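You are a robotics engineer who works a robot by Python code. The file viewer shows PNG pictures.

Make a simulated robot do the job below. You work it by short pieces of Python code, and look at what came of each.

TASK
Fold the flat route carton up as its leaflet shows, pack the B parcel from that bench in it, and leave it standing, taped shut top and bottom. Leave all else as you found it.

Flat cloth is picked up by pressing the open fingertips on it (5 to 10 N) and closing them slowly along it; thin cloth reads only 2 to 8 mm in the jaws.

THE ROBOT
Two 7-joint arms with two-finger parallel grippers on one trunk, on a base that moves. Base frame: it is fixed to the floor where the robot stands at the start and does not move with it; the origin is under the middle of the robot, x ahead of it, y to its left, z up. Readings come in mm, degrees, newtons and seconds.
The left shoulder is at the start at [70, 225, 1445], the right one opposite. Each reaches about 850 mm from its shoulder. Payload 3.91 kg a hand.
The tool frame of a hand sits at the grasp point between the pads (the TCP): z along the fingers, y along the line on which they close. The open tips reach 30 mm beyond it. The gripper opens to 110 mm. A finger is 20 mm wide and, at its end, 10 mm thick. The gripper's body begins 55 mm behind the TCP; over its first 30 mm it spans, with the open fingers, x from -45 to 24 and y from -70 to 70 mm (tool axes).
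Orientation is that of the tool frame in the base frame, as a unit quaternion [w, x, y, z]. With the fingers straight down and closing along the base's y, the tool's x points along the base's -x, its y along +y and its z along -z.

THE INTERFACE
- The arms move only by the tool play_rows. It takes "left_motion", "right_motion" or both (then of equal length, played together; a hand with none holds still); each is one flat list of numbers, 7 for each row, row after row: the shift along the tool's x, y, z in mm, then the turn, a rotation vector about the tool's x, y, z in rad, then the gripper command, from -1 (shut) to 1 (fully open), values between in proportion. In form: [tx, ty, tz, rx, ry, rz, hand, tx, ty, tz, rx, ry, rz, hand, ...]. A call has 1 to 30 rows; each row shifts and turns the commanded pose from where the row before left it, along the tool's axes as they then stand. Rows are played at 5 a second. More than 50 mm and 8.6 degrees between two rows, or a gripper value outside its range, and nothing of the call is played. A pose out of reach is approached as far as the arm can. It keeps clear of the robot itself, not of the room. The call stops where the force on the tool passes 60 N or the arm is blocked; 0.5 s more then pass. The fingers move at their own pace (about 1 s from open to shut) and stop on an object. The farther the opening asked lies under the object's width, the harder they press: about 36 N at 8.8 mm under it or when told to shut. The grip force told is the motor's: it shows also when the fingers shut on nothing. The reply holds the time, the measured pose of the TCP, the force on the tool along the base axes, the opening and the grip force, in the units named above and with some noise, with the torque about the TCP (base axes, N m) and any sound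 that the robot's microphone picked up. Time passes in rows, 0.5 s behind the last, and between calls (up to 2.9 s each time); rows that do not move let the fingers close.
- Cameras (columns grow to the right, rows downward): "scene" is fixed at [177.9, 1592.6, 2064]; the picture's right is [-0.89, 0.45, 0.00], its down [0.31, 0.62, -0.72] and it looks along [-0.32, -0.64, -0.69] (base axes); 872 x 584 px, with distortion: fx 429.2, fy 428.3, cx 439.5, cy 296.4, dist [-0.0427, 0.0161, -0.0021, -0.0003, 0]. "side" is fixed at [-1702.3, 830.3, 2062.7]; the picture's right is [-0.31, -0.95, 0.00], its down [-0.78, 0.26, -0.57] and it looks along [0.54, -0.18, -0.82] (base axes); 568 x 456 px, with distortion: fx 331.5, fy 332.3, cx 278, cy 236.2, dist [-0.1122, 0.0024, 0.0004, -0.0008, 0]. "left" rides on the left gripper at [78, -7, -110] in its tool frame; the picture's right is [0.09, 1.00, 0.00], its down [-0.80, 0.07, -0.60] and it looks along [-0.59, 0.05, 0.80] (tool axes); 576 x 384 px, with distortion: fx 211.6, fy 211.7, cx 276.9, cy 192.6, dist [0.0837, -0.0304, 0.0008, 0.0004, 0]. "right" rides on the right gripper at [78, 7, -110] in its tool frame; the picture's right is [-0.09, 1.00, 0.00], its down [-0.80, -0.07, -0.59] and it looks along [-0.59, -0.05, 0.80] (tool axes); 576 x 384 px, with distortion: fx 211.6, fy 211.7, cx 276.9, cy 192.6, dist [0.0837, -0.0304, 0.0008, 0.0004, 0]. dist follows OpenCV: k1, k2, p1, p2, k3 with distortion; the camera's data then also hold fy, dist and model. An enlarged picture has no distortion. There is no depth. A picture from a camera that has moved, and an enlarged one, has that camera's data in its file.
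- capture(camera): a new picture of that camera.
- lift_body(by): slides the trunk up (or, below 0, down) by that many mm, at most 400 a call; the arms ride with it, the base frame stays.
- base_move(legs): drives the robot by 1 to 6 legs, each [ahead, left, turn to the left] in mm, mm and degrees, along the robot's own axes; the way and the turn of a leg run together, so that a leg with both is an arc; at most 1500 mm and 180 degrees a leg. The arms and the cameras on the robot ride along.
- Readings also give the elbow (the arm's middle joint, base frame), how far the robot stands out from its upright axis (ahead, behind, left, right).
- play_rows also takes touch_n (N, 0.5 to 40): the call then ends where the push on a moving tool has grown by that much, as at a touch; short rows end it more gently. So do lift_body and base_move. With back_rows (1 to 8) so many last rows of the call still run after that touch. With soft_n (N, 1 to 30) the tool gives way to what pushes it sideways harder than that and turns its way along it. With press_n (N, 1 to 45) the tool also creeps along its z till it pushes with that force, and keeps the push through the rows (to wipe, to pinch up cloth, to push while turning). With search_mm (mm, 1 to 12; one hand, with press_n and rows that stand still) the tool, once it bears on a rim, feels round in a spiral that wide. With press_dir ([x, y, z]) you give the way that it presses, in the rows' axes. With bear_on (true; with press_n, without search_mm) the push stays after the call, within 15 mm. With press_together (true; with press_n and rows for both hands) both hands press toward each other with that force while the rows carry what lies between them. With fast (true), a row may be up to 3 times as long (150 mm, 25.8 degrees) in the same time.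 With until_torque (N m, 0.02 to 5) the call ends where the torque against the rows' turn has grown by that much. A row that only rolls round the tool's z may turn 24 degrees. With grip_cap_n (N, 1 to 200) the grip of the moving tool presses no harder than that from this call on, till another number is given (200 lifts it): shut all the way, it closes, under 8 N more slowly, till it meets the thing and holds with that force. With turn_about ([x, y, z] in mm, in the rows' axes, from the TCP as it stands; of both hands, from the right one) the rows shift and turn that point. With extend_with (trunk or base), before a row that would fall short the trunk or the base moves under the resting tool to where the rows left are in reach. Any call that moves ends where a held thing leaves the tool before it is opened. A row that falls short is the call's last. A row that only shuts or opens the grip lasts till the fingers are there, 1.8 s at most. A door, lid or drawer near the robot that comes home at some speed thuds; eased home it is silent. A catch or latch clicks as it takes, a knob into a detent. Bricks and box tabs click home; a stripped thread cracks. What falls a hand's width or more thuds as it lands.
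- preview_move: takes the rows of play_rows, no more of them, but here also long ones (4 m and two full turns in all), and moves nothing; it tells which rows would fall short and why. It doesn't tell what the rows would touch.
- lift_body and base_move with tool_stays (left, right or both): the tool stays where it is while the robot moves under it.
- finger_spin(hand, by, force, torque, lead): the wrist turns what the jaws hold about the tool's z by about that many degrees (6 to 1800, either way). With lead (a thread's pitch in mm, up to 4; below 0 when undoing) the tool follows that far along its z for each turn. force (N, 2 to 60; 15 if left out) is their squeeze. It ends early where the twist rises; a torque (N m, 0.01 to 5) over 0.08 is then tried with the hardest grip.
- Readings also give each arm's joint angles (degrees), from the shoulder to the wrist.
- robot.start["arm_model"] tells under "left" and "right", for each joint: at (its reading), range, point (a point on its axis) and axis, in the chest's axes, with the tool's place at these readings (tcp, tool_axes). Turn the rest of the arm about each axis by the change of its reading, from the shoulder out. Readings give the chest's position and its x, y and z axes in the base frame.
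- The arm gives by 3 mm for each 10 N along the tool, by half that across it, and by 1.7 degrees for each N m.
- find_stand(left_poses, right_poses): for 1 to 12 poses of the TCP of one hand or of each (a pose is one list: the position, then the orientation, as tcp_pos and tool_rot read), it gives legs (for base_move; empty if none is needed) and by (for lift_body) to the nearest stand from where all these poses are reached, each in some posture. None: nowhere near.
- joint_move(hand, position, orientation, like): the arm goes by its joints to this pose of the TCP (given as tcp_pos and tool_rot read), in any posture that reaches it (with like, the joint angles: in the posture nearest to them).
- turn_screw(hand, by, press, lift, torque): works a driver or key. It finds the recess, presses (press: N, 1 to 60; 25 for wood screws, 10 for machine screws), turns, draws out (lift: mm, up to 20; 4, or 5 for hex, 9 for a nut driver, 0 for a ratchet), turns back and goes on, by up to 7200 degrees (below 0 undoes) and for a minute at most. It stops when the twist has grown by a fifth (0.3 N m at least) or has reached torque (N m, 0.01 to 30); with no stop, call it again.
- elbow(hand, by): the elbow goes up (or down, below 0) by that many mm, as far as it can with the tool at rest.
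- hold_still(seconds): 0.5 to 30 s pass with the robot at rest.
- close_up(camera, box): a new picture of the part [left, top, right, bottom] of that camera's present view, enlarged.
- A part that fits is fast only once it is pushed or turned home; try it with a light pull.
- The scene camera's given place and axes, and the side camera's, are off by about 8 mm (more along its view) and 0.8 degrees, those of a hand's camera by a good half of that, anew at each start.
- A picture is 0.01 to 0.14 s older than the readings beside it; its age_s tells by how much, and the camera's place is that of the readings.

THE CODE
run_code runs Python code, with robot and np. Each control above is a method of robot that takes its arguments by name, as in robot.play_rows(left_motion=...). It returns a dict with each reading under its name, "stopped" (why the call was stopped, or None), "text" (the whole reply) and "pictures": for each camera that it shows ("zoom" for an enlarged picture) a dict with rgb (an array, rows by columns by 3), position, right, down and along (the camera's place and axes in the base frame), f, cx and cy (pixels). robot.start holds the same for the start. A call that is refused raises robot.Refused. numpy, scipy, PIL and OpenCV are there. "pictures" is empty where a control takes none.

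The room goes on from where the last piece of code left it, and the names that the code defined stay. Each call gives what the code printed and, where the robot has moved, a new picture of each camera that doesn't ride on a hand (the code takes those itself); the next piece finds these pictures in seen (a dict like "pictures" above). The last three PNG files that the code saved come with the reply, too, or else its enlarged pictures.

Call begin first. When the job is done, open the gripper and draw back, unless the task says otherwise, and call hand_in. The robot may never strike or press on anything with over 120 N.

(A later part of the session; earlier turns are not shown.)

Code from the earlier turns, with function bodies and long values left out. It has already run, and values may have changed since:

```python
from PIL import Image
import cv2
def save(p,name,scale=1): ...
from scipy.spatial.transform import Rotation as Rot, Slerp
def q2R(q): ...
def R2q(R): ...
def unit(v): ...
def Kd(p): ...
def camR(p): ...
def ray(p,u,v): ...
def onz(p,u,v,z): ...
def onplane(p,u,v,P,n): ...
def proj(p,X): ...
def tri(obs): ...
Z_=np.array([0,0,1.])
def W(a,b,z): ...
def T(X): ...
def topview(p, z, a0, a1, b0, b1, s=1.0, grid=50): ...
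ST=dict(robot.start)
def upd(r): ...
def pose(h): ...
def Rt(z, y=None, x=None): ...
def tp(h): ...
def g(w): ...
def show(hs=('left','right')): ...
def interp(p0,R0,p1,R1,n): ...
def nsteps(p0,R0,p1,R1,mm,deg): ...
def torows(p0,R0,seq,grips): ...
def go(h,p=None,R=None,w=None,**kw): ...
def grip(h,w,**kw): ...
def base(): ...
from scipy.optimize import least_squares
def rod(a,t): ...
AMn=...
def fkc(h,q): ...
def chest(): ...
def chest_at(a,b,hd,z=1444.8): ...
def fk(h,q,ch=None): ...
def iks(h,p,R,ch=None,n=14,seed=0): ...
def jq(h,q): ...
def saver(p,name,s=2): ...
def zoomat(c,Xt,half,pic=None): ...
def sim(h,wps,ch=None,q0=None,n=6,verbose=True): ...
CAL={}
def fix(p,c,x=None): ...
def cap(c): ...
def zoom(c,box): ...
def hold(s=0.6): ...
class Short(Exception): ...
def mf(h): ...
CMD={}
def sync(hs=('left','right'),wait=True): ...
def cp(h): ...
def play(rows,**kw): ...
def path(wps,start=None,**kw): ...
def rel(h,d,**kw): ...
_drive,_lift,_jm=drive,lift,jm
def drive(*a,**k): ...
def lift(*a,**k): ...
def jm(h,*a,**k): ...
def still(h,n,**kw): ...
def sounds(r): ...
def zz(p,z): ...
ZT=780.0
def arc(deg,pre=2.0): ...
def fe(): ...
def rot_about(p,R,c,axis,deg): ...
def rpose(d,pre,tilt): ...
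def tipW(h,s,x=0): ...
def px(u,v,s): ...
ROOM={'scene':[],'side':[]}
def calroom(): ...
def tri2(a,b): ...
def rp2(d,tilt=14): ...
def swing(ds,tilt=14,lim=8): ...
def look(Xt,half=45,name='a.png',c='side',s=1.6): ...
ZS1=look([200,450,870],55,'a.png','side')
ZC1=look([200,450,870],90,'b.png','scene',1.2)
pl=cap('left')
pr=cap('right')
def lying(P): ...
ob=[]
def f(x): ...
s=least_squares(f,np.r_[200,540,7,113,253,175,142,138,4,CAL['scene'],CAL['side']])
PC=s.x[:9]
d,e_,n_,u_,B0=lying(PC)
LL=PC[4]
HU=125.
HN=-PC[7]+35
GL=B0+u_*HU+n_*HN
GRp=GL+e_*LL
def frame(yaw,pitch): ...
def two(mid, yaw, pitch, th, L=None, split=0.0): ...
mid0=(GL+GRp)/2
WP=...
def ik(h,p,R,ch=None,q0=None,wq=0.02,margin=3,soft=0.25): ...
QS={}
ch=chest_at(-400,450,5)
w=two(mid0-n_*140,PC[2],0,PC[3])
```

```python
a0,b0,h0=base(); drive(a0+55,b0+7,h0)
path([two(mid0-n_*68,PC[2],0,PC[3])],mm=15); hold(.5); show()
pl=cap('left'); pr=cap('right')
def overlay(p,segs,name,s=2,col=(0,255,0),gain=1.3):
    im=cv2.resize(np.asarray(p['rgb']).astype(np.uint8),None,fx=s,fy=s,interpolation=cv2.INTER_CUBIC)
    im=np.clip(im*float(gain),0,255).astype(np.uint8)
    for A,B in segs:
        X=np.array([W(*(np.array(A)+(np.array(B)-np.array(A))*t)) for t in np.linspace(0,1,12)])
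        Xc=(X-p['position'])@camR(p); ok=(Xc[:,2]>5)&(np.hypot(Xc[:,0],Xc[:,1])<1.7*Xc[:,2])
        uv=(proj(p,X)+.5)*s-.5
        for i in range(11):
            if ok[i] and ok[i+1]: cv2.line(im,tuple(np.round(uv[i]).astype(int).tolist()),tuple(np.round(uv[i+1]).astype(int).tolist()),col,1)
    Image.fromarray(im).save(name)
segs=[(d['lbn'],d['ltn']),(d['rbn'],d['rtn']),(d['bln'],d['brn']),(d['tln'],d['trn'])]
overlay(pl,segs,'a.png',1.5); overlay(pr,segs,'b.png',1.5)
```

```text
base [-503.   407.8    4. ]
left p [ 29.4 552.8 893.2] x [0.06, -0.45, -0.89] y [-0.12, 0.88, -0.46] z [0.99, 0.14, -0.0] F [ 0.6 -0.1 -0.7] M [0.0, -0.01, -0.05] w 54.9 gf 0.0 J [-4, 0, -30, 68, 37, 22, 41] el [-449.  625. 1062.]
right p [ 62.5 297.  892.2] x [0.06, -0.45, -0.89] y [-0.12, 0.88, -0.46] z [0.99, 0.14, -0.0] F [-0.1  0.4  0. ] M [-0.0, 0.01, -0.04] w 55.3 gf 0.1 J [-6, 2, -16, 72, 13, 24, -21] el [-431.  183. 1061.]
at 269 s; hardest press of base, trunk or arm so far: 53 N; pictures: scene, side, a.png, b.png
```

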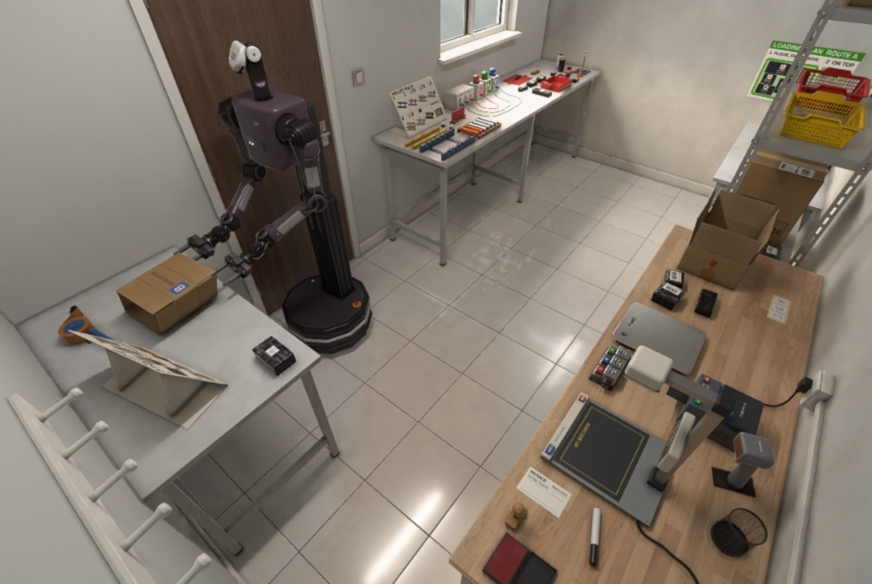

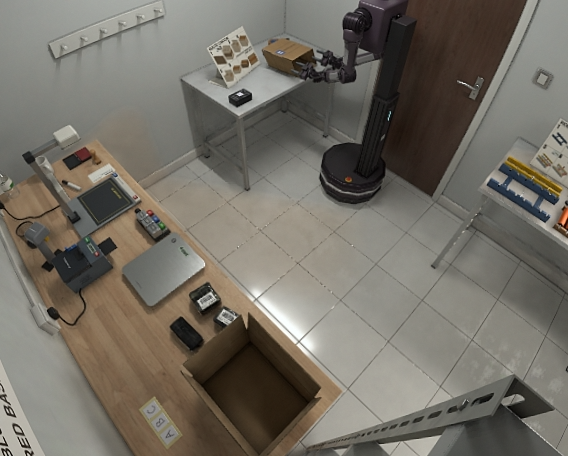

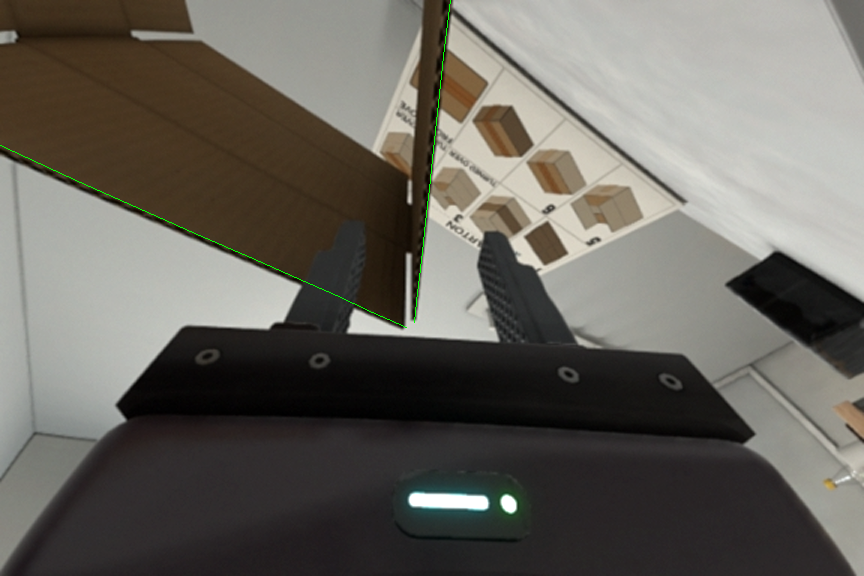

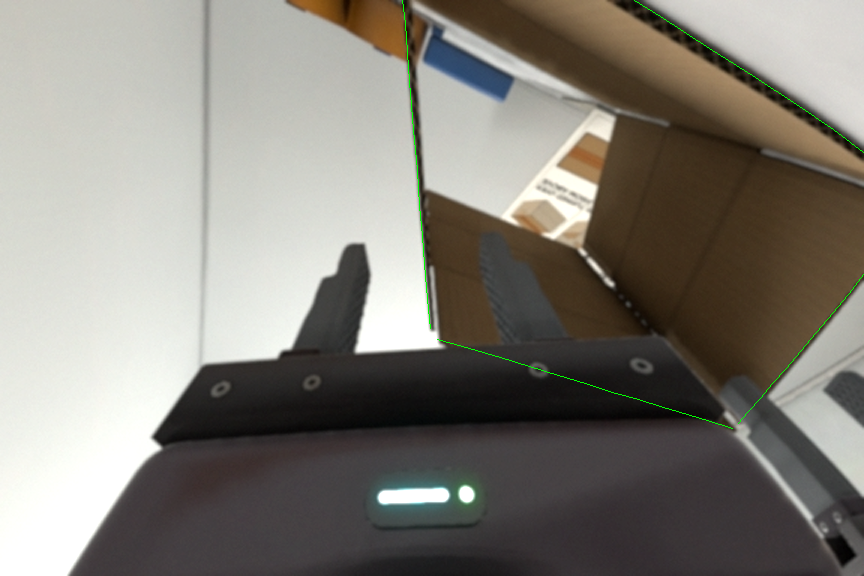

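```python
def grip2(w,**kw): return play({h:[[0,0,0,0,0,0,g(w)]] for h in('left','right')},**kw)
grip2(36)
w=two(mid0,PC[2],0,PC[3]); w['left']=(w['left'][0]+e_*2.0,w['left'][1]); w['right']=(w['right'][0]-e_*1.5,w['right'][1])
r=path([w],mm=8,touch_n=4); show()
if not r['stopped']:
    grip2(0,grip_cap_n=20); hold(0.6); show(); print(mf('left'),mf('right'))
look([150,450,870],55,'a.png','side');
```

```text
left p [ 99.  558.7 893.1] x [0.06, -0.45, -0.89] y [-0.12, 0.88, -0.46] z [0.99, 0.13, -0.0] F [ 0.2  0.4 -0.7] M [-0.01, 0.02, -0.03] w 35.7 gf 0.0 J [8, -4, -26, 54, 34, 23, 42] el [-385.  611. 1070.]
right p [130.2 308.6 893.2] x [0.06, -0.45, -0.89] y [-0.12, 0.88, -0.45] z [0.99, 0.14, 0.0] F [-0.1 -0.7 -0.2] M [-0.01, 0.03, 0.02] w 36.1 gf 0.0 J [7, -1, -15, 58, 12, 25, -21] el [-365.  200. 1069.]
left p [100.8 558.8 893. ] x [0.06, -0.45, -0.89] y [-0.13, 0.88, -0.45] z [0.99, 0.14, -0.0] F [-1.1  3.   0.5] M [-0.06, 0.2, -0.02] w 3.0 gf 22.0 J [8, -4, -26, 54, 34, 23, 42] el [-384.  608. 1072.]
right p [131.7 308.4 893.7] x [0.06, -0.45, -0.89] y [-0.12, 0.88, -0.46] z [0.99, 0.13, 0.0] F [-0.3 -2.5 -0.3] M [0.04, -0.08, -0.13] w 3.1 gf 22.4 J [7, -1, -15, 58, 12, 25, -21] el [-363.  203. 1070.]
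[-0.8  2.6  0.5] [ 0.6 -2.8  0.2]
at 276 s; hardest press of base, trunk or arm so far: 53 N; pictures: scene, side, a.png
```

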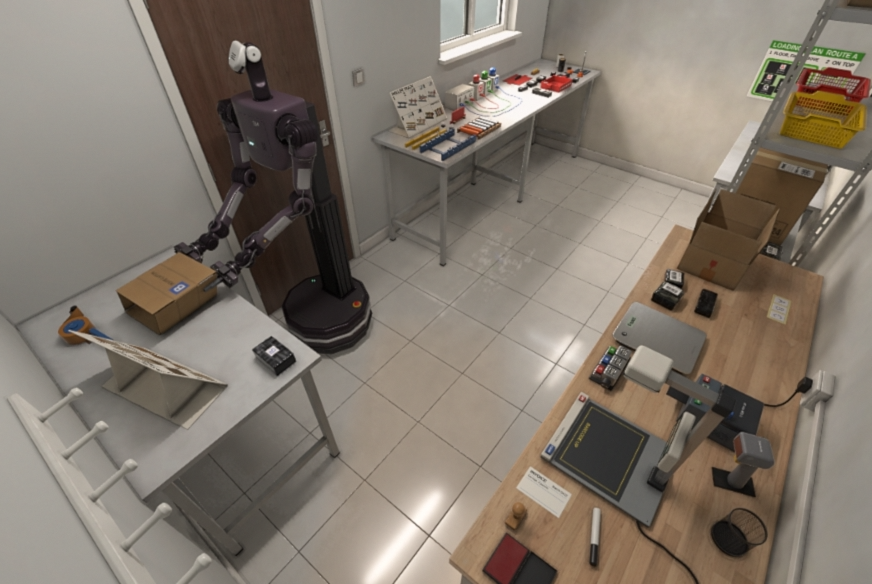

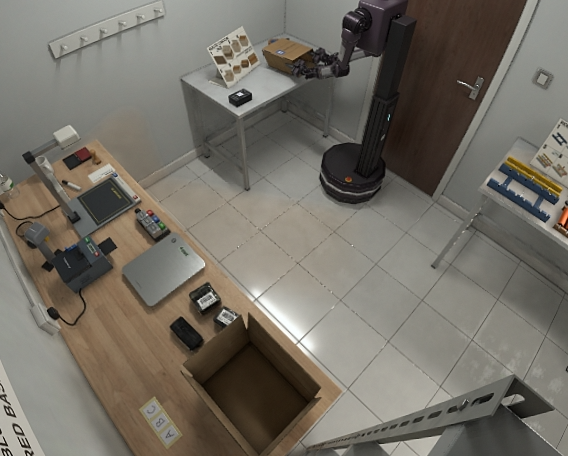

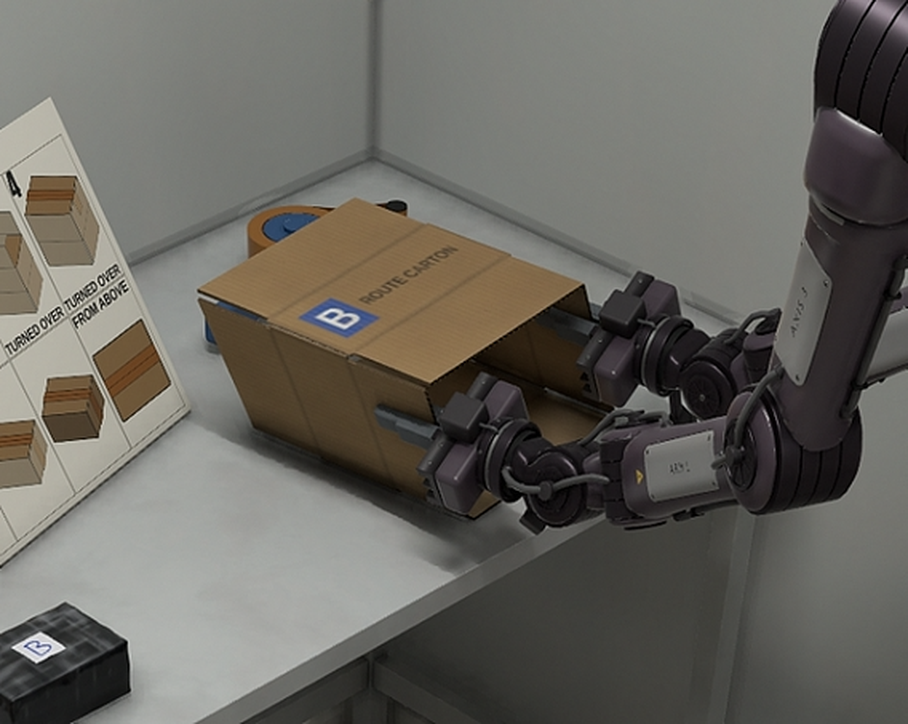

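```python
LL=253.
def ff(): return 'L %s R %s sum %s'%(mf('left'),mf('right'),mf('left')+mf('right'))
path([two(mid0+[0,0,35],PC[2],0,PC[3])],mm=8); hold(.5); print(ff())
c0=dict(CMD); z0=ST['chest position'][2]; _lift(80); dz=ST['chest position'][2]-z0
for h in c0: CMD[h]=(c0[h][0]+[0,0,80],c0[h][1])
m1=mid0+[0,0,115]
path([two(m1+[0,6*k,0],PC[2],0,PC[3]+(90-PC[3])*k/3) for k in (1,2,3)],mm=10,deg=4); hold(.5); print(ff()); show()
m2=np.array([70,450,1050.])
path([two(m1+[0,18,0]+(m2-m1-[0,18,0])*k/4,PC[2],35*k/4,90) for k in (1,2,3,4)],mm=15,deg=4.5); hold(.5); print(ff()); show()
```

```text
L [ 0.3 -0.9 -0.8] R [-0.2  0.7  0. ] sum [ 0.1 -0.2 -0.8]
chest z 1441.7
L [ 0.1 -0.1 -0.2] R [-0.4  0.3 -0.9] sum [-0.3  0.2 -1.1]
left p [  98.5  577.1 1007.5] x [-0.0, -0.0, -1.0] y [-0.13, 0.99, -0.0] z [0.99, 0.13, -0.0] F [ 0.4 -1.6 -0.3] M [-0.03, 0.3, -0.01] w 3.0 gf 21.7 J [7, 5, -35, 65, 39, 12, 20] el [-397.  651. 1148.]
right p [ 132.8  325.7 1007.2] x [0.0, -0.0, -1.0] y [-0.14, 0.99, -0.0] z [0.99, 0.14, 0.0] F [-0.5 -0.2 -0.3] M [0.04, -0.16, 0.06] w 3.1 gf 22.2 J [3, -6, -8, 66, 5, 20, -4] el [-383.  221. 1147.]
L [ 0.1  0.4 -0.5] R [-0.1 -0.4 -1.1] sum [-0.  -0.  -1.6]
left p [  54.2  576.5 1050.6] x [-0.56, -0.08, -0.82] y [-0.13, 0.99, -0.0] z [0.81, 0.11, -0.57] F [ 0.7  0.2 -0.9] M [-0.04, 0.1, 0.04] w 3.0 gf 21.6 J [0, 11, -31, 100, 31, -44, 8] el [-431.  687. 1149.]
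right p [  88.1  325.  1049. ] x [-0.57, -0.08, -0.82] y [-0.14, 0.99, 0.0] z [0.81, 0.11, -0.57] F [-0.4 -0.8 -0.6] M [-0.0, -0.03, 0.04] w 3.1 gf 22.7 J [-4, -8, -11, 98, 14, -39, -12] el [-426.  232. 1150.]
at 285 s; hardest press of base, trunk or arm so far: 53 N; pictures: scene, side
```

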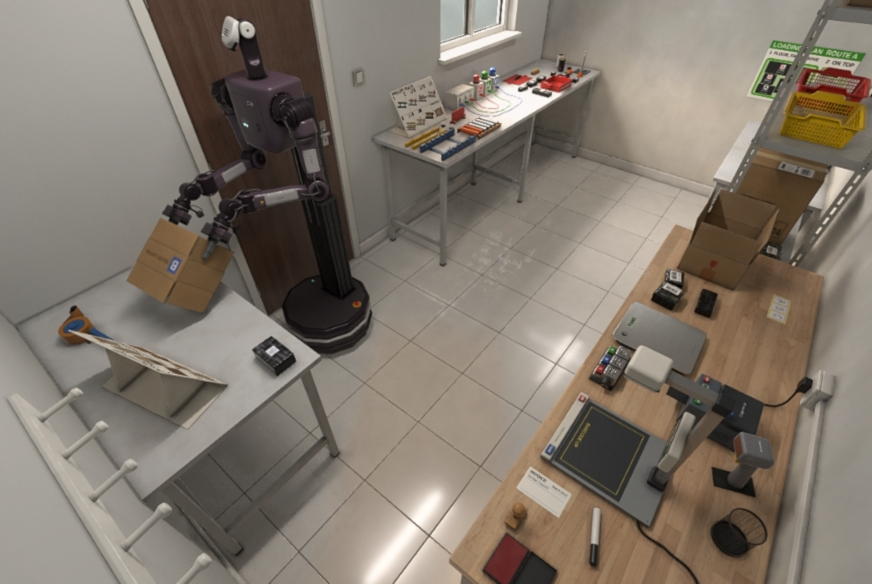

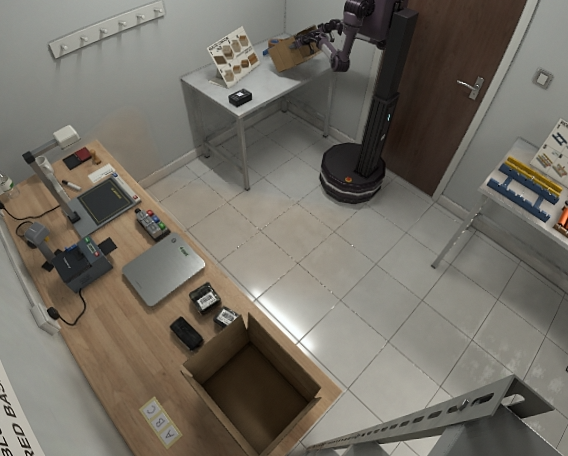

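```python
def elbow(h,by):
    r=upd(robot.elbow(hand=h,by=float(by))); sounds(r)
    if r['stopped']: print('STOPPED',r['stopped'])
    return r
W1=[two([85,450,1070],PC[2],48,90),two([100,450,1078],PC[2],62,90),two([112,450,1070],PC[2],76,90),two([120,450,1045],PC[2],90,90)]
path(W1,mm=15,deg=4.5,preview=True)
for h in ('left','right'): sim(h,[w[h] for w in W1])
```

```text
every row is in reach
left [  68.1  575.4 1070. ] q [8, 7, -27, 98, 27, -64, 5] err 0.0 el [-389.  667. 1150.] wr [ -58.  558. 1211.]
left [  83.1  575.4 1078. ] q [17, 2, -22, 91, 21, -80, 4] err 0.0 el [-341.  648. 1162.] wr [  -5.  564. 1246.]
left [  95.1  575.4 1070. ] q [26, -2, -14, 79, 5, -91, 14] err 0.0 el [-298.  630. 1183.] wr [  50.  569. 1254.]
left [ 103.1  575.4 1045. ] q [36, -6, -8, 60, -3, -97, 16] err 0.1 el [-255.  615. 1214.] wr [ 103.  575. 1235.]
right [ 101.9  324.6 1070. ] q [8, 3, -19, 96, 12, -62, 4] err 0.0 el [-355.  182. 1150.] wr [ -24.  308. 1211.]
right [ 116.9  324.6 1078. ] q [19, 2, -15, 88, -4, -79, 16] err 0.0 el [-302.  192. 1167.] wr [  28.  313. 1246.]
right [ 128.9  324.6 1070. ] q [31, -2, -7, 72, -32, -89, 35] err 0.1 el [-247.  213. 1198.] wr [  83.  318. 1254.]
right [ 136.9  324.6 1045. ] q [54, -1, -9, 33, -64, -82, 66] err 0.1 el [-164.  210. 1283.] wr [ 137.  325. 1235.]
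at 285 s; hardest press of base, trunk or arm so far: 53 N; pictures: scene, side
```

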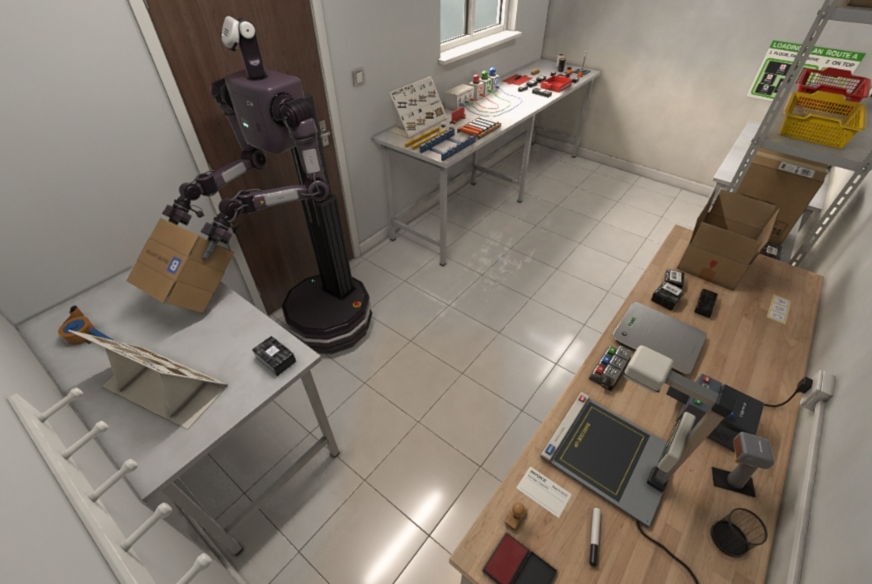

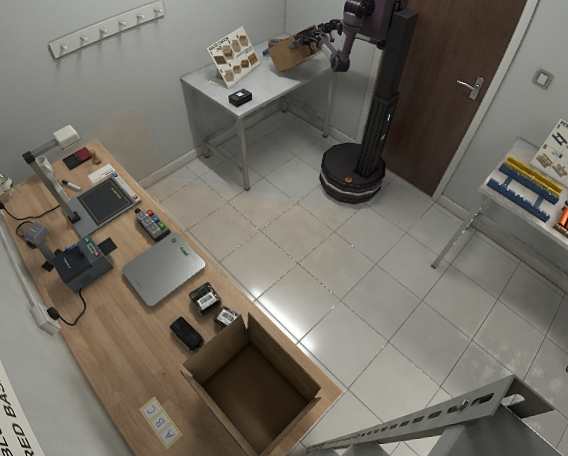

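```python
def ride(fn,*a,**k):
    # base or trunk move with the commanded poses carried along
    b0=np.array(base()); c0={h:cp(h) for h in('left','right')}; r=fn(*a,**k); b1=np.array(base())
    M=rod(Z_,np.radians(b1[2]-b0[2]))
    for h in c0: CMD[h]=(M@(c0[h][0]-[b0[0],b0[1],0])+[b1[0],b1[1],0],M@c0[h][1])
    return r
def cur2():
    pl_,R=cp('left'); pr_,_=cp('right'); e=unit(pr_-pl_); return (pl_+pr_)/2,np.degrees(np.arctan2(e[0],-e[1]))
ride(_drive,-505,470,4); m,yw=cur2(); print(m,yw,[tp(h)[0]-cp(h)[0] for h in CMD])
dd=zz(m-m2,0)
for w in [two(dd+[85,450,1070],yw,48,90),two(dd+[100,450,1078],yw,62,90),two(dd+[112,450,1070],yw,76,90),two(dd+[122,450,1042],yw,90,90)]:
    path([w],mm=12,deg=4); hold(.5); print(ff(),T(ST['right_elbow']).round(),ST['left_joint angles'],ST['right_joint angles'])
show()
```

```text
base [-504.5  470.6    3.8]
[  68.9  510.8 1050. ] 7.47523375135205 [array([0.5, 6. , 1. ]), array([ 1.1,  3.7, -0.1])]
L [ 0.1 -0.2 -0.8] R [ 0.2 -0.1 -1.1] sum [ 0.3 -0.3 -1.9] [-370.  296. 1152.] [7.9, 7.4, -26.7, 99.0, 26.7, -63.8, 5.0] [6.2, -7.5, -13.4, 96.0, 22.5, -59.8, -16.0]
L [ 0.1 -0.1 -0.1] R [ 0.2  0.1 -0.7] sum [ 0.3  0.  -0.8] [-313.  290. 1165.] [16.6, 2.6, -22.3, 92.3, 23.1, -80.4, 3.0] [18.1, -5.1, -15.6, 88.0, 27.5, -77.7, -15.7]
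L [ 0.7 -1.2 -0.4] R [ 0.2  1.6 -0.5] sum [ 0.9  0.5 -0.9] [-263.  296. 1189.] [25.7, -2.1, -17.1, 79.9, 20.0, -91.6, 1.1] [29.0, -5.5, -14.8, 74.1, 26.5, -89.5, -14.8]
L [-0.1  1.7 -1. ] R [-0.2 -1.2 -0.7] sum [-0.2  0.5 -1.7] [-217.  310. 1230.] [35.0, -5.7, -8.8, 61.9, 2.3, -96.7, 12.2] [40.7, -7.9, -11.6, 52.3, 23.3, -93.5, -13.3]
left p [ 105.2  638.9 1042.6] x [-0.99, -0.14, -0.0] y [-0.14, 0.99, 0.0] z [0.0, 0.0, -1.0] F [ 0.4  2.  -1. ] M [0.1, 0.02, 0.02] w 3.0 gf 21.9 J [35, -6, -9, 62, 2, -97, 12] el [-263.  677. 1208.]
right p [ 139.1  388.  1040.1] x [-0.99, -0.14, -0.0] y [-0.14, 0.99, -0.0] z [0.0, -0.0, -1.0] F [ 0.3 -2.1 -0.8] M [-0.08, -0.02, 0.05] w 3.1 gf 22.5 J [41, -8, -12, 52, 23, -94, -13] el [-217.  310. 1230.]
at 295 s; hardest press of base, trunk or arm so far: 53 N; pictures: scene, side
```

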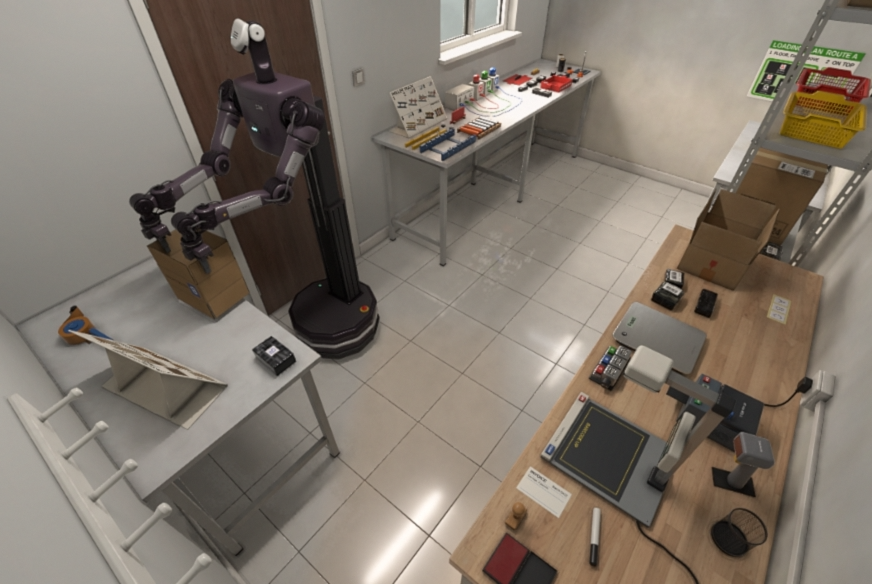

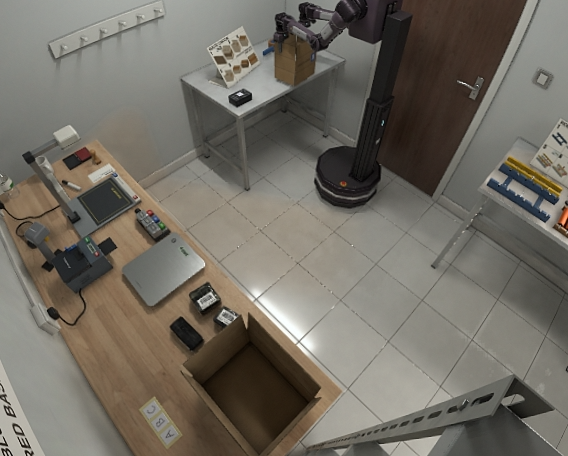

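```python
ride(_drive,-403,450,4); hold(.5); m,yw=cur2(); print(m,yw,[tp(h)[0]-cp(h)[0] for h in CMD])
m=zz(m,1036)
def mz(): return 'Mz L %.2f R %.2f'%(ST['left_moment'][2],ST['right_moment'][2])
for th in (90,82,73,65,73,82,90):
    path([two(m,yw,90,th)],mm=8,deg=3); hold(.5); print(th,ff(),mz())
    if np.linalg.norm(mf('left'))>12: break
show()
```

```text
base [-406.3  450.1    4. ]
[ 218.9  492.9 1042. ] 7.675233751352048 [array([ 4. ,  3.2, -0.7]), array([ 5.1,  3.9, -1.1])]
90 L [ 0.1 -1.7 -0.3] R [-0.2  1.2 -0.5] sum [-0.1 -0.4 -0.9] Mz L 0.03 R 0.05
82 L [ 0.6  1.1 -0.4] R [-0.  -0.2 -0.5] sum [ 0.6  0.9 -0.9] Mz L 0.05 R 0.04
73 L [ 0.3  0.7 -1.1] R [ 0.  -0.7 -0.4] sum [ 0.3 -0.  -1.5] Mz L 0.06 R 0.06
65 L [ 1.2 -1.8 -0.8] R [-1.5  2.3 -0.7] sum [-0.3  0.5 -1.5] Mz L 0.07 R 0.11
73 L [ 0.5 -0.7 -1. ] R [-0.5  0.7 -1.1] sum [-0.   0.1 -2. ] Mz L 0.05 R 0.09
82 L [ 0.3 -0.2 -1.2] R [-0.7  0.1 -0.6] sum [-0.4 -0.1 -1.8] Mz L 0.08 R -0.05
90 L [ 0.  -2.2 -0.8] R [-0.2  2.2 -0.4] sum [-0.2 -0.  -1.2] Mz L 0.04 R -0.01
left p [ 203.9  620.9 1036.1] x [-0.99, -0.13, -0.0] y [-0.13, 0.99, -0.0] z [0.0, -0.0, -1.0] F [-0.1 -1.7 -1.4] M [-0.11, -0.06, 0.04] w 3.0 gf 22.2 J [35, -6, -5, 60, -17, -96, 28] el [-158.  660. 1212.]
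right p [ 240.1  369.8 1035.7] x [-0.99, -0.14, 0.0] y [-0.14, 0.99, -0.0] z [-0.0, -0.0, -1.0] F [-0.1  1.4 -1. ] M [0.16, 0.02, -0.01] w 3.1 gf 22.3 J [40, -8, -11, 52, 22, -93, -13] el [-115.  292. 1229.]
at 309 s; hardest press of base, trunk or arm so far: 53 N; pictures: scene, side
```

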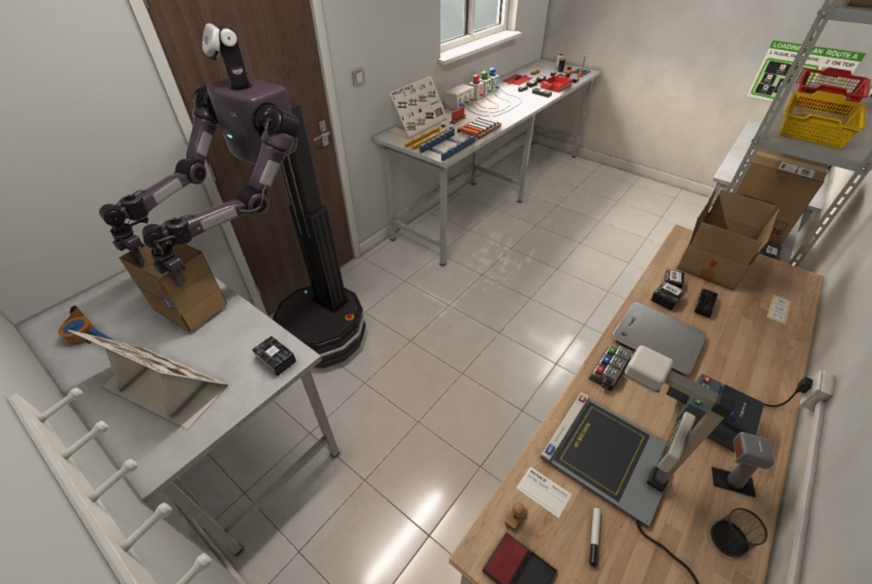

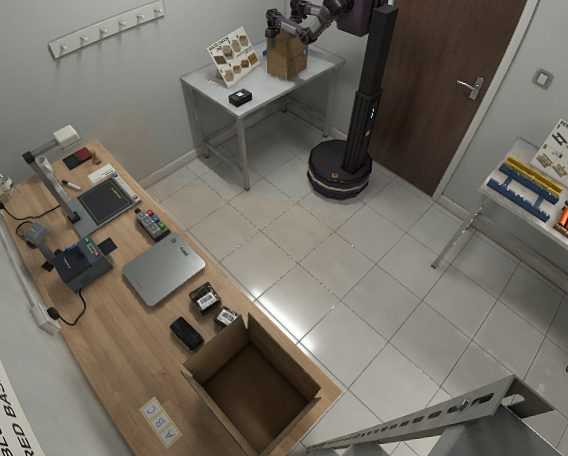

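```python
r=path([two(zz(m,1015),yw,90,90)],mm=1.5,touch_n=2.5); hold(.5); print(ff()); show()
grip('right',50,grip_cap_n=200); hold(.5); print(ff())
ZS1=look([190,490,930],45,'a.png','side'); ZC1=look([190,490,930],85,'b.png','scene',1.2)
pr=cap('right'); save(pr,'c.png',1.5)
```

```text
STOPPED stopped in row 9 (right hand): the force on the tool changed by as much as was asked; the commanded pose now l
L [ 0.3  0.  -0.7] R [-0.3 -0.1  0.8] sum [-0.  -0.1  0.1]
left p [ 206.2  620.8 1026.5] x [-0.99, -0.14, -0.0] y [-0.14, 0.99, 0.0] z [0.0, 0.0, -1.0] F [-0.2 -0.5 -0.6] M [0.06, -0.01, 0.06] w 3.0 gf 21.8 J [36, -5, -5, 59, -17, -94, 28] el [-154.  666. 1213.]
right p [ 238.3  370.2 1025.2] x [-0.99, -0.14, -0.0] y [-0.14, 0.99, -0.0] z [0.0, -0.0, -1.0] F [-1.1 -0.4  0.8] M [0.05, -0.02, 0.03] w 3.1 gf 22.4 J [41, -8, -11, 50, 22, -91, -12] el [-115.  294. 1228.]
L [-0.2  0.1 -0.5] R [-0.1  0.2 -0.2] sum [-0.3  0.3 -0.6]
at 313 s; hardest press of base, trunk or arm so far: 53 N; pictures: scene, side, a.png, b.png, c.png
```

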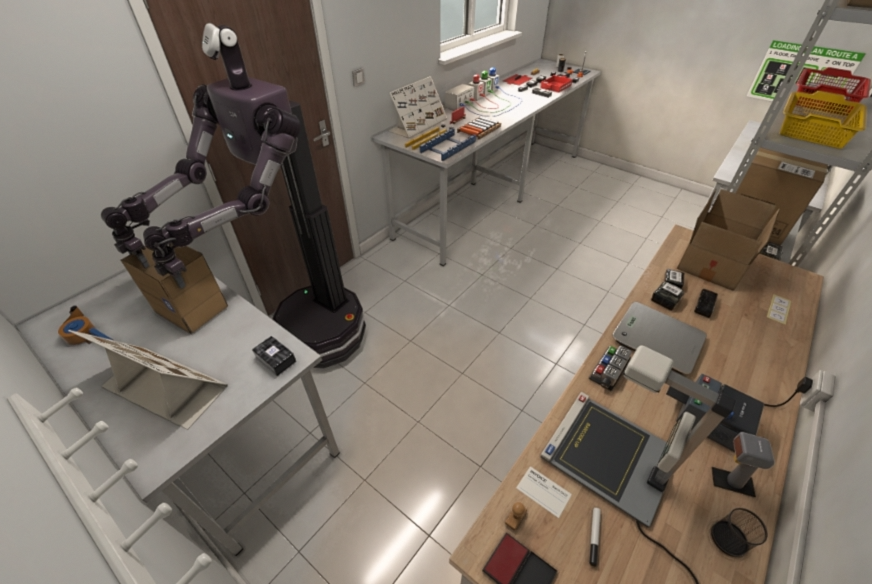

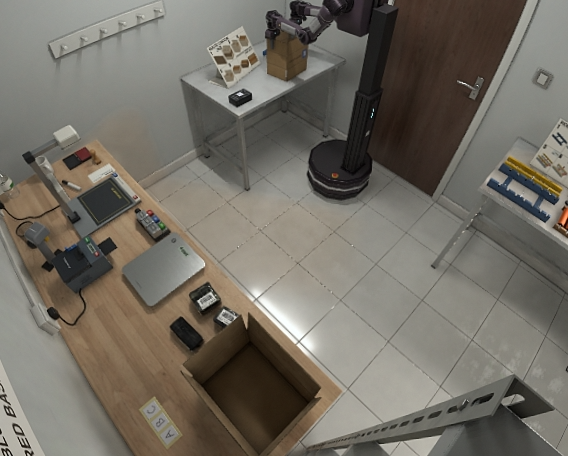

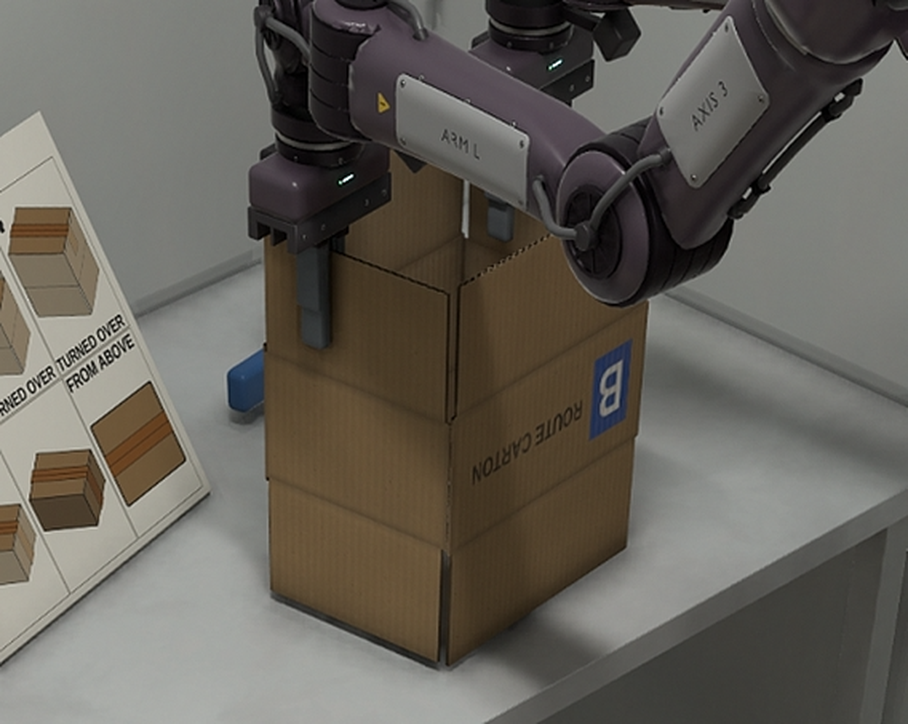

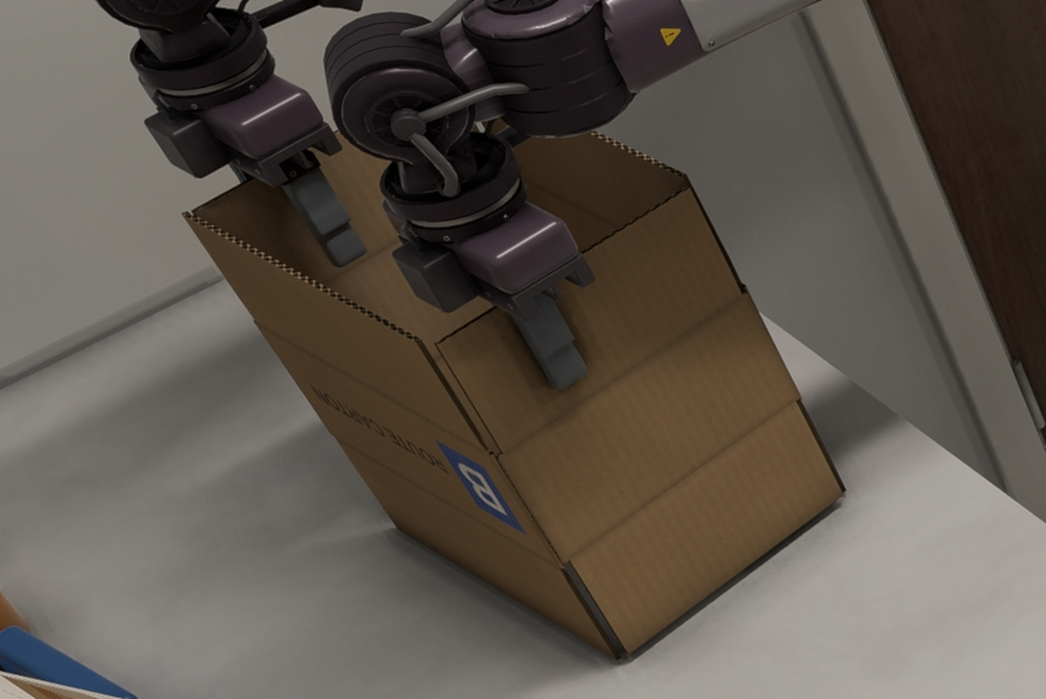

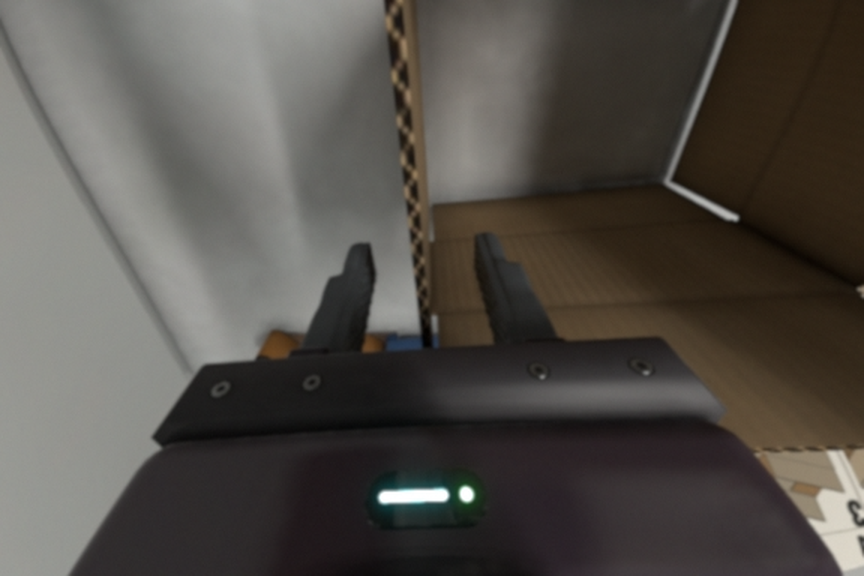

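```python
def stand(P):
    a,b,yaw,th,L,S,F,H,dh,sl,z0=P
    e=np.array([np.sin(np.radians(yaw)),-np.cos(np.radians(yaw)),0]); m=np.cross(Z_,e); u=e*np.cos(np.radians(th))+m*np.sin(np.radians(th))
    C=np.array([a,b,z0]); d={}
    for w,sw in (('N',-1),('F',1)):
        for k,sk in (('l',-1),('r',1)):
            for i,z in enumerate((0,F,F+H,2*F+H)): d[w+k+str(i)]=C+u*sw*S/2+e*sk*(L/2-sl)+Z_*z
    for w,sw in (('L',-1),('R',1)):
        for k,sk in (('n',-1),('f',1)):
            for i,z in enumerate((dh,F+dh,F+H-dh,2*F+H-dh)): d[w+k+str(i)]=C+e*sw*L/2+u*sk*(S/2-sl)+Z_*z
    return d,e,m,u,C
def fitm(model,P0,free,obs,verbose=True):
    P0=np.array(P0,float)
    def f(x):
        P=P0.copy(); P[free]=x; d=model(P)[0]; r=[]
        for p,sc,D in obs:
            for k,uv in D.items():
                X=W(*d[k]); r+=list((proj(p,X)[0]-px(*uv,sc))/p['f']*np.linalg.norm(X-p['position']))
        return np.array(r)
    s=least_squares(f,P0[free],loss='soft_l1',f_scale=2); P=P0.copy(); P[free]=s.x
    if verbose: print(np.round(P,1).tolist(),'res',s.fun)
    return P
obs=[(ZS1,1.6,dict(Nl3=(458,287),Nl2=(454,420),Ln3=(448,295),Nl0=(447,665),Nr0=(626,546),Nr1=(635,436),Ln0=(438,662),Lf0=(272,595),Ln1=(442,549))),
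     (ZC1,1.2,dict(Fr3=(184,214),Fl3=(417,338),Fr2=(256,321),Lf3=(436,345),Ln3=(692,187),Lf2=(497,454),Ln2=(743,291),Nl3=(686,175),Lf0=(628,654),Ln0=(842,496),Fr0=(396,527),Fl0=(621,659),Fr1=(335,437)))]
PB=fitm(stand,[190,490,7.7,90,253,178,90,100,3,4,780],list(range(11)),obs)
dB,e_,m_,u_,CB=stand(PB)
for h in('left','right'): v=tp(h)[0]-CB; print(h,v@e_,v@m_)
```

```text
[189.5, 494.0, 7.8, 89.9, 250.6, 184.9, 89.6, 105.2, 3.4, 5.5, 782.5] res [ 0.6  0.1  1.3 -4.2  0.1 -2.   2.   0.8 -1.4 -1.7 -2.3 -1.4  1.6  0.3  1.3 -5.2  0.2  1.9 -0.2 -2.9  1.4  3.7  0.3 -2.  -0.1  0.3 -0.9  0.5  4.   0.2  0.5
  3.2  3.3  0.8 -1.2  2.1  0.5  0.9  0.9  0.8 -3.8  2.4  0.1 -1.1]
left -123.32654422717091 34.01808969832097
right 129.3586389356039 31.309176633093667
at 313 s; hardest press of base, trunk or arm so far: 53 N; pictures: none, as the robot has not moved
```

```python
ZHS=970.5; ZHL=974.
HR=zz(cp('right')[0],ZHS); HR=HR-m_*((HR-CB)@m_-10)   # hinge point of the right short flap, near its middle
Rv=cp('right')[1]
def fold_pose(H,inw,phi,r,R,tipoff,t=1.8):
    a=np.radians(phi); c=H+r*(inw*np.sin(a)+Z_*np.cos(a))+t*(-inw*np.cos(a)+Z_*np.sin(a))
    return c-R@np.array(tipoff,float),R
tipR=[0,-25,30]
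print(Rv@np.array(tipR))
WPs=[fold_pose(HR,-e_,ph,58,Rv,tipR) for ph in (-6,0,15,30,45,60,75,90,100,110)]
sim('right',WPs)
path([{'right':w} for w in WPs],mm=15,preview=True);
```

```text
[  3.4 -24.9 -29.9]
right [ 214.8  384.2 1057.9] q [36, -7, -11, 63, 3, -99, 6] err 0.1 el [-130.  285. 1211.] wr [ 215.  385. 1248.]
right [ 213.9  390.2 1058.4] q [36, -7, -13, 62, 9, -99, 1] err 0.1 el [-129.  287. 1212.] wr [ 214.  391. 1248.]
right [ 211.9  405.2 1056.9] q [36, -8, -14, 61, 9, -99, 3] err 0.1 el [-128.  293. 1214.] wr [ 212.  406. 1247.]
right [ 209.9  419.2 1051.5] q [36, -9, -13, 60, 2, -97, 11] err 0.1 el [-128.  298. 1216.] wr [ 210.  420. 1242.]
right [ 208.3  431.4 1042.7] q [37, -10, -11, 57, -13, -96, 24] err 0.1 el [-126.  301. 1219.] wr [ 208.  432. 1233.]
right [ 207.   440.9 1031. ] q [48, -7, -12, 39, -59, -86, 68] err 0.1 el [ -83.  289. 1259.] wr [ 207.  442. 1221.]
right [ 206.1  447.1 1017.2] q [59, -5, -31, 24, -69, -64, 84] err 0.1 el [ -54.  287. 1303.] wr [ 206.  448. 1207.]
right [ 205.8  449.5 1002.2] q [57, -6, -30, 24, -63, -66, 79] err 0.1 el [ -59.  289. 1295.] wr [ 206.  450. 1192.]
right [205.9 448.9 992.1] q [56, -6, -28, 24, -59, -67, 74] err 0.1 el [ -63.  289. 1288.] wr [ 206.  450. 1182.]
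right [206.2 446.6 982.3] q [54, -6, -27, 25, -55, -68, 70] err 0.1 el [ -67.  289. 1282.] wr [ 206.  447. 1172.]
every row is in reach
at 313 s; hardest press of base, trunk or arm so far: 53 N; pictures: scene, side
```

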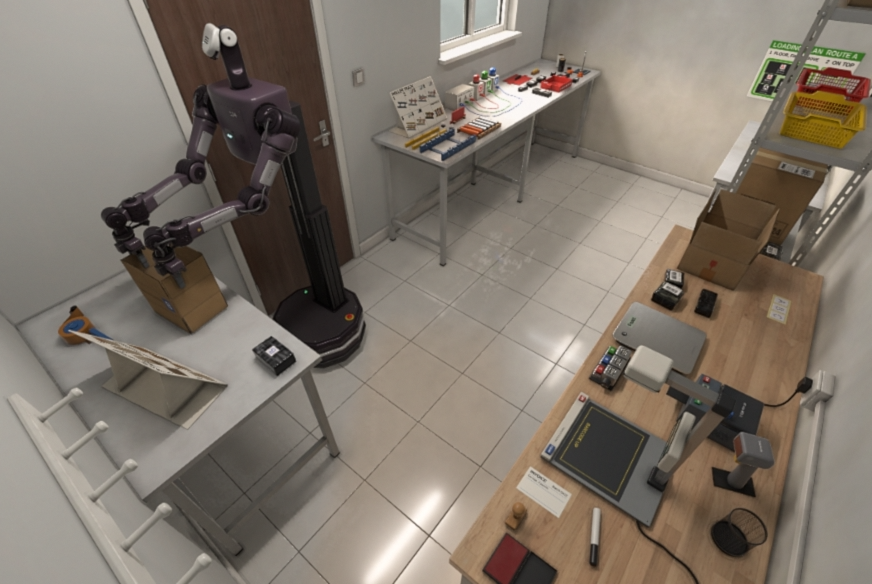

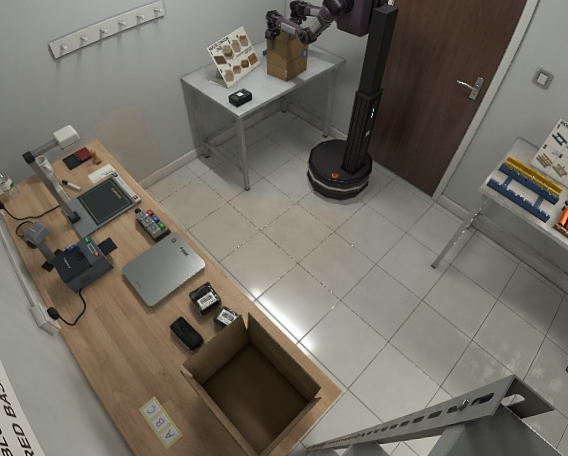

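```python
elbow('right',15); show('right')
def run_fold(h,WPs,labels,lim=9):
    for w,lb in zip(WPs,labels):
        go(h,*w,mm=6,deg=4); hold(.5); o='left' if h=='right' else 'right'
        print(lb,'F',mf(h),'other',mf(o),'j2 %.0f j6 %.0f'%(ST[h+'_joint angles'][1],ST[h+'_joint angles'][5]))
        if np.linalg.norm(mf(h))>lim: print('too much'); return False
    return True
run_fold('right',WPs[:7],(-6,0,15,30,45,60,75))
ZC1=look([190,490,960],75,'b.png','scene',1.2); pr=cap('right'); save(pr,'c.png',1.5)
```

```text
right p [ 238.6  370.5 1025.5] x [-0.99, -0.14, 0.0] y [-0.14, 0.99, -0.0] z [-0.0, -0.0, -1.0] F [ 0.3  0.3 -0.4] M [-0.01, -0.0, 0.04] w 49.7 gf 0.0 J [44, -11, -10, 45, 41, -89, -30] el [-105.  306. 1244.]
-6 F [ 0.1 -0.1 -0.1] other [-0.1 -0.1 -1. ] j2 -7 j6 -100
0 F [-0.2  0.1 -0.2] other [ 0.3 -0.2 -0.8] j2 -8 j6 -100
15 F [ 0.2 -3.  -0.2] other [-0.   2.9 -1.2] j2 -8 j6 -99
30 F [ 0.9 -4.2  3.2] other [-0.5  4.1 -1.9] j2 -9 j6 -98
45 F [-0.3 -3.   3.9] other [-0.2  3.5 -1. ] j2 -10 j6 -96
60 F [ 0.7 -3.2  3.5] other [-0.7  3.4 -1.8] j2 -10 j6 -94
75 F [-0.5 -1.1  4. ] other [-0.3  3.  -0.6] j2 -10 j6 -92
at 326 s; hardest press of base, trunk or arm so far: 53 N; pictures: scene, side, b.png, c.png
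```

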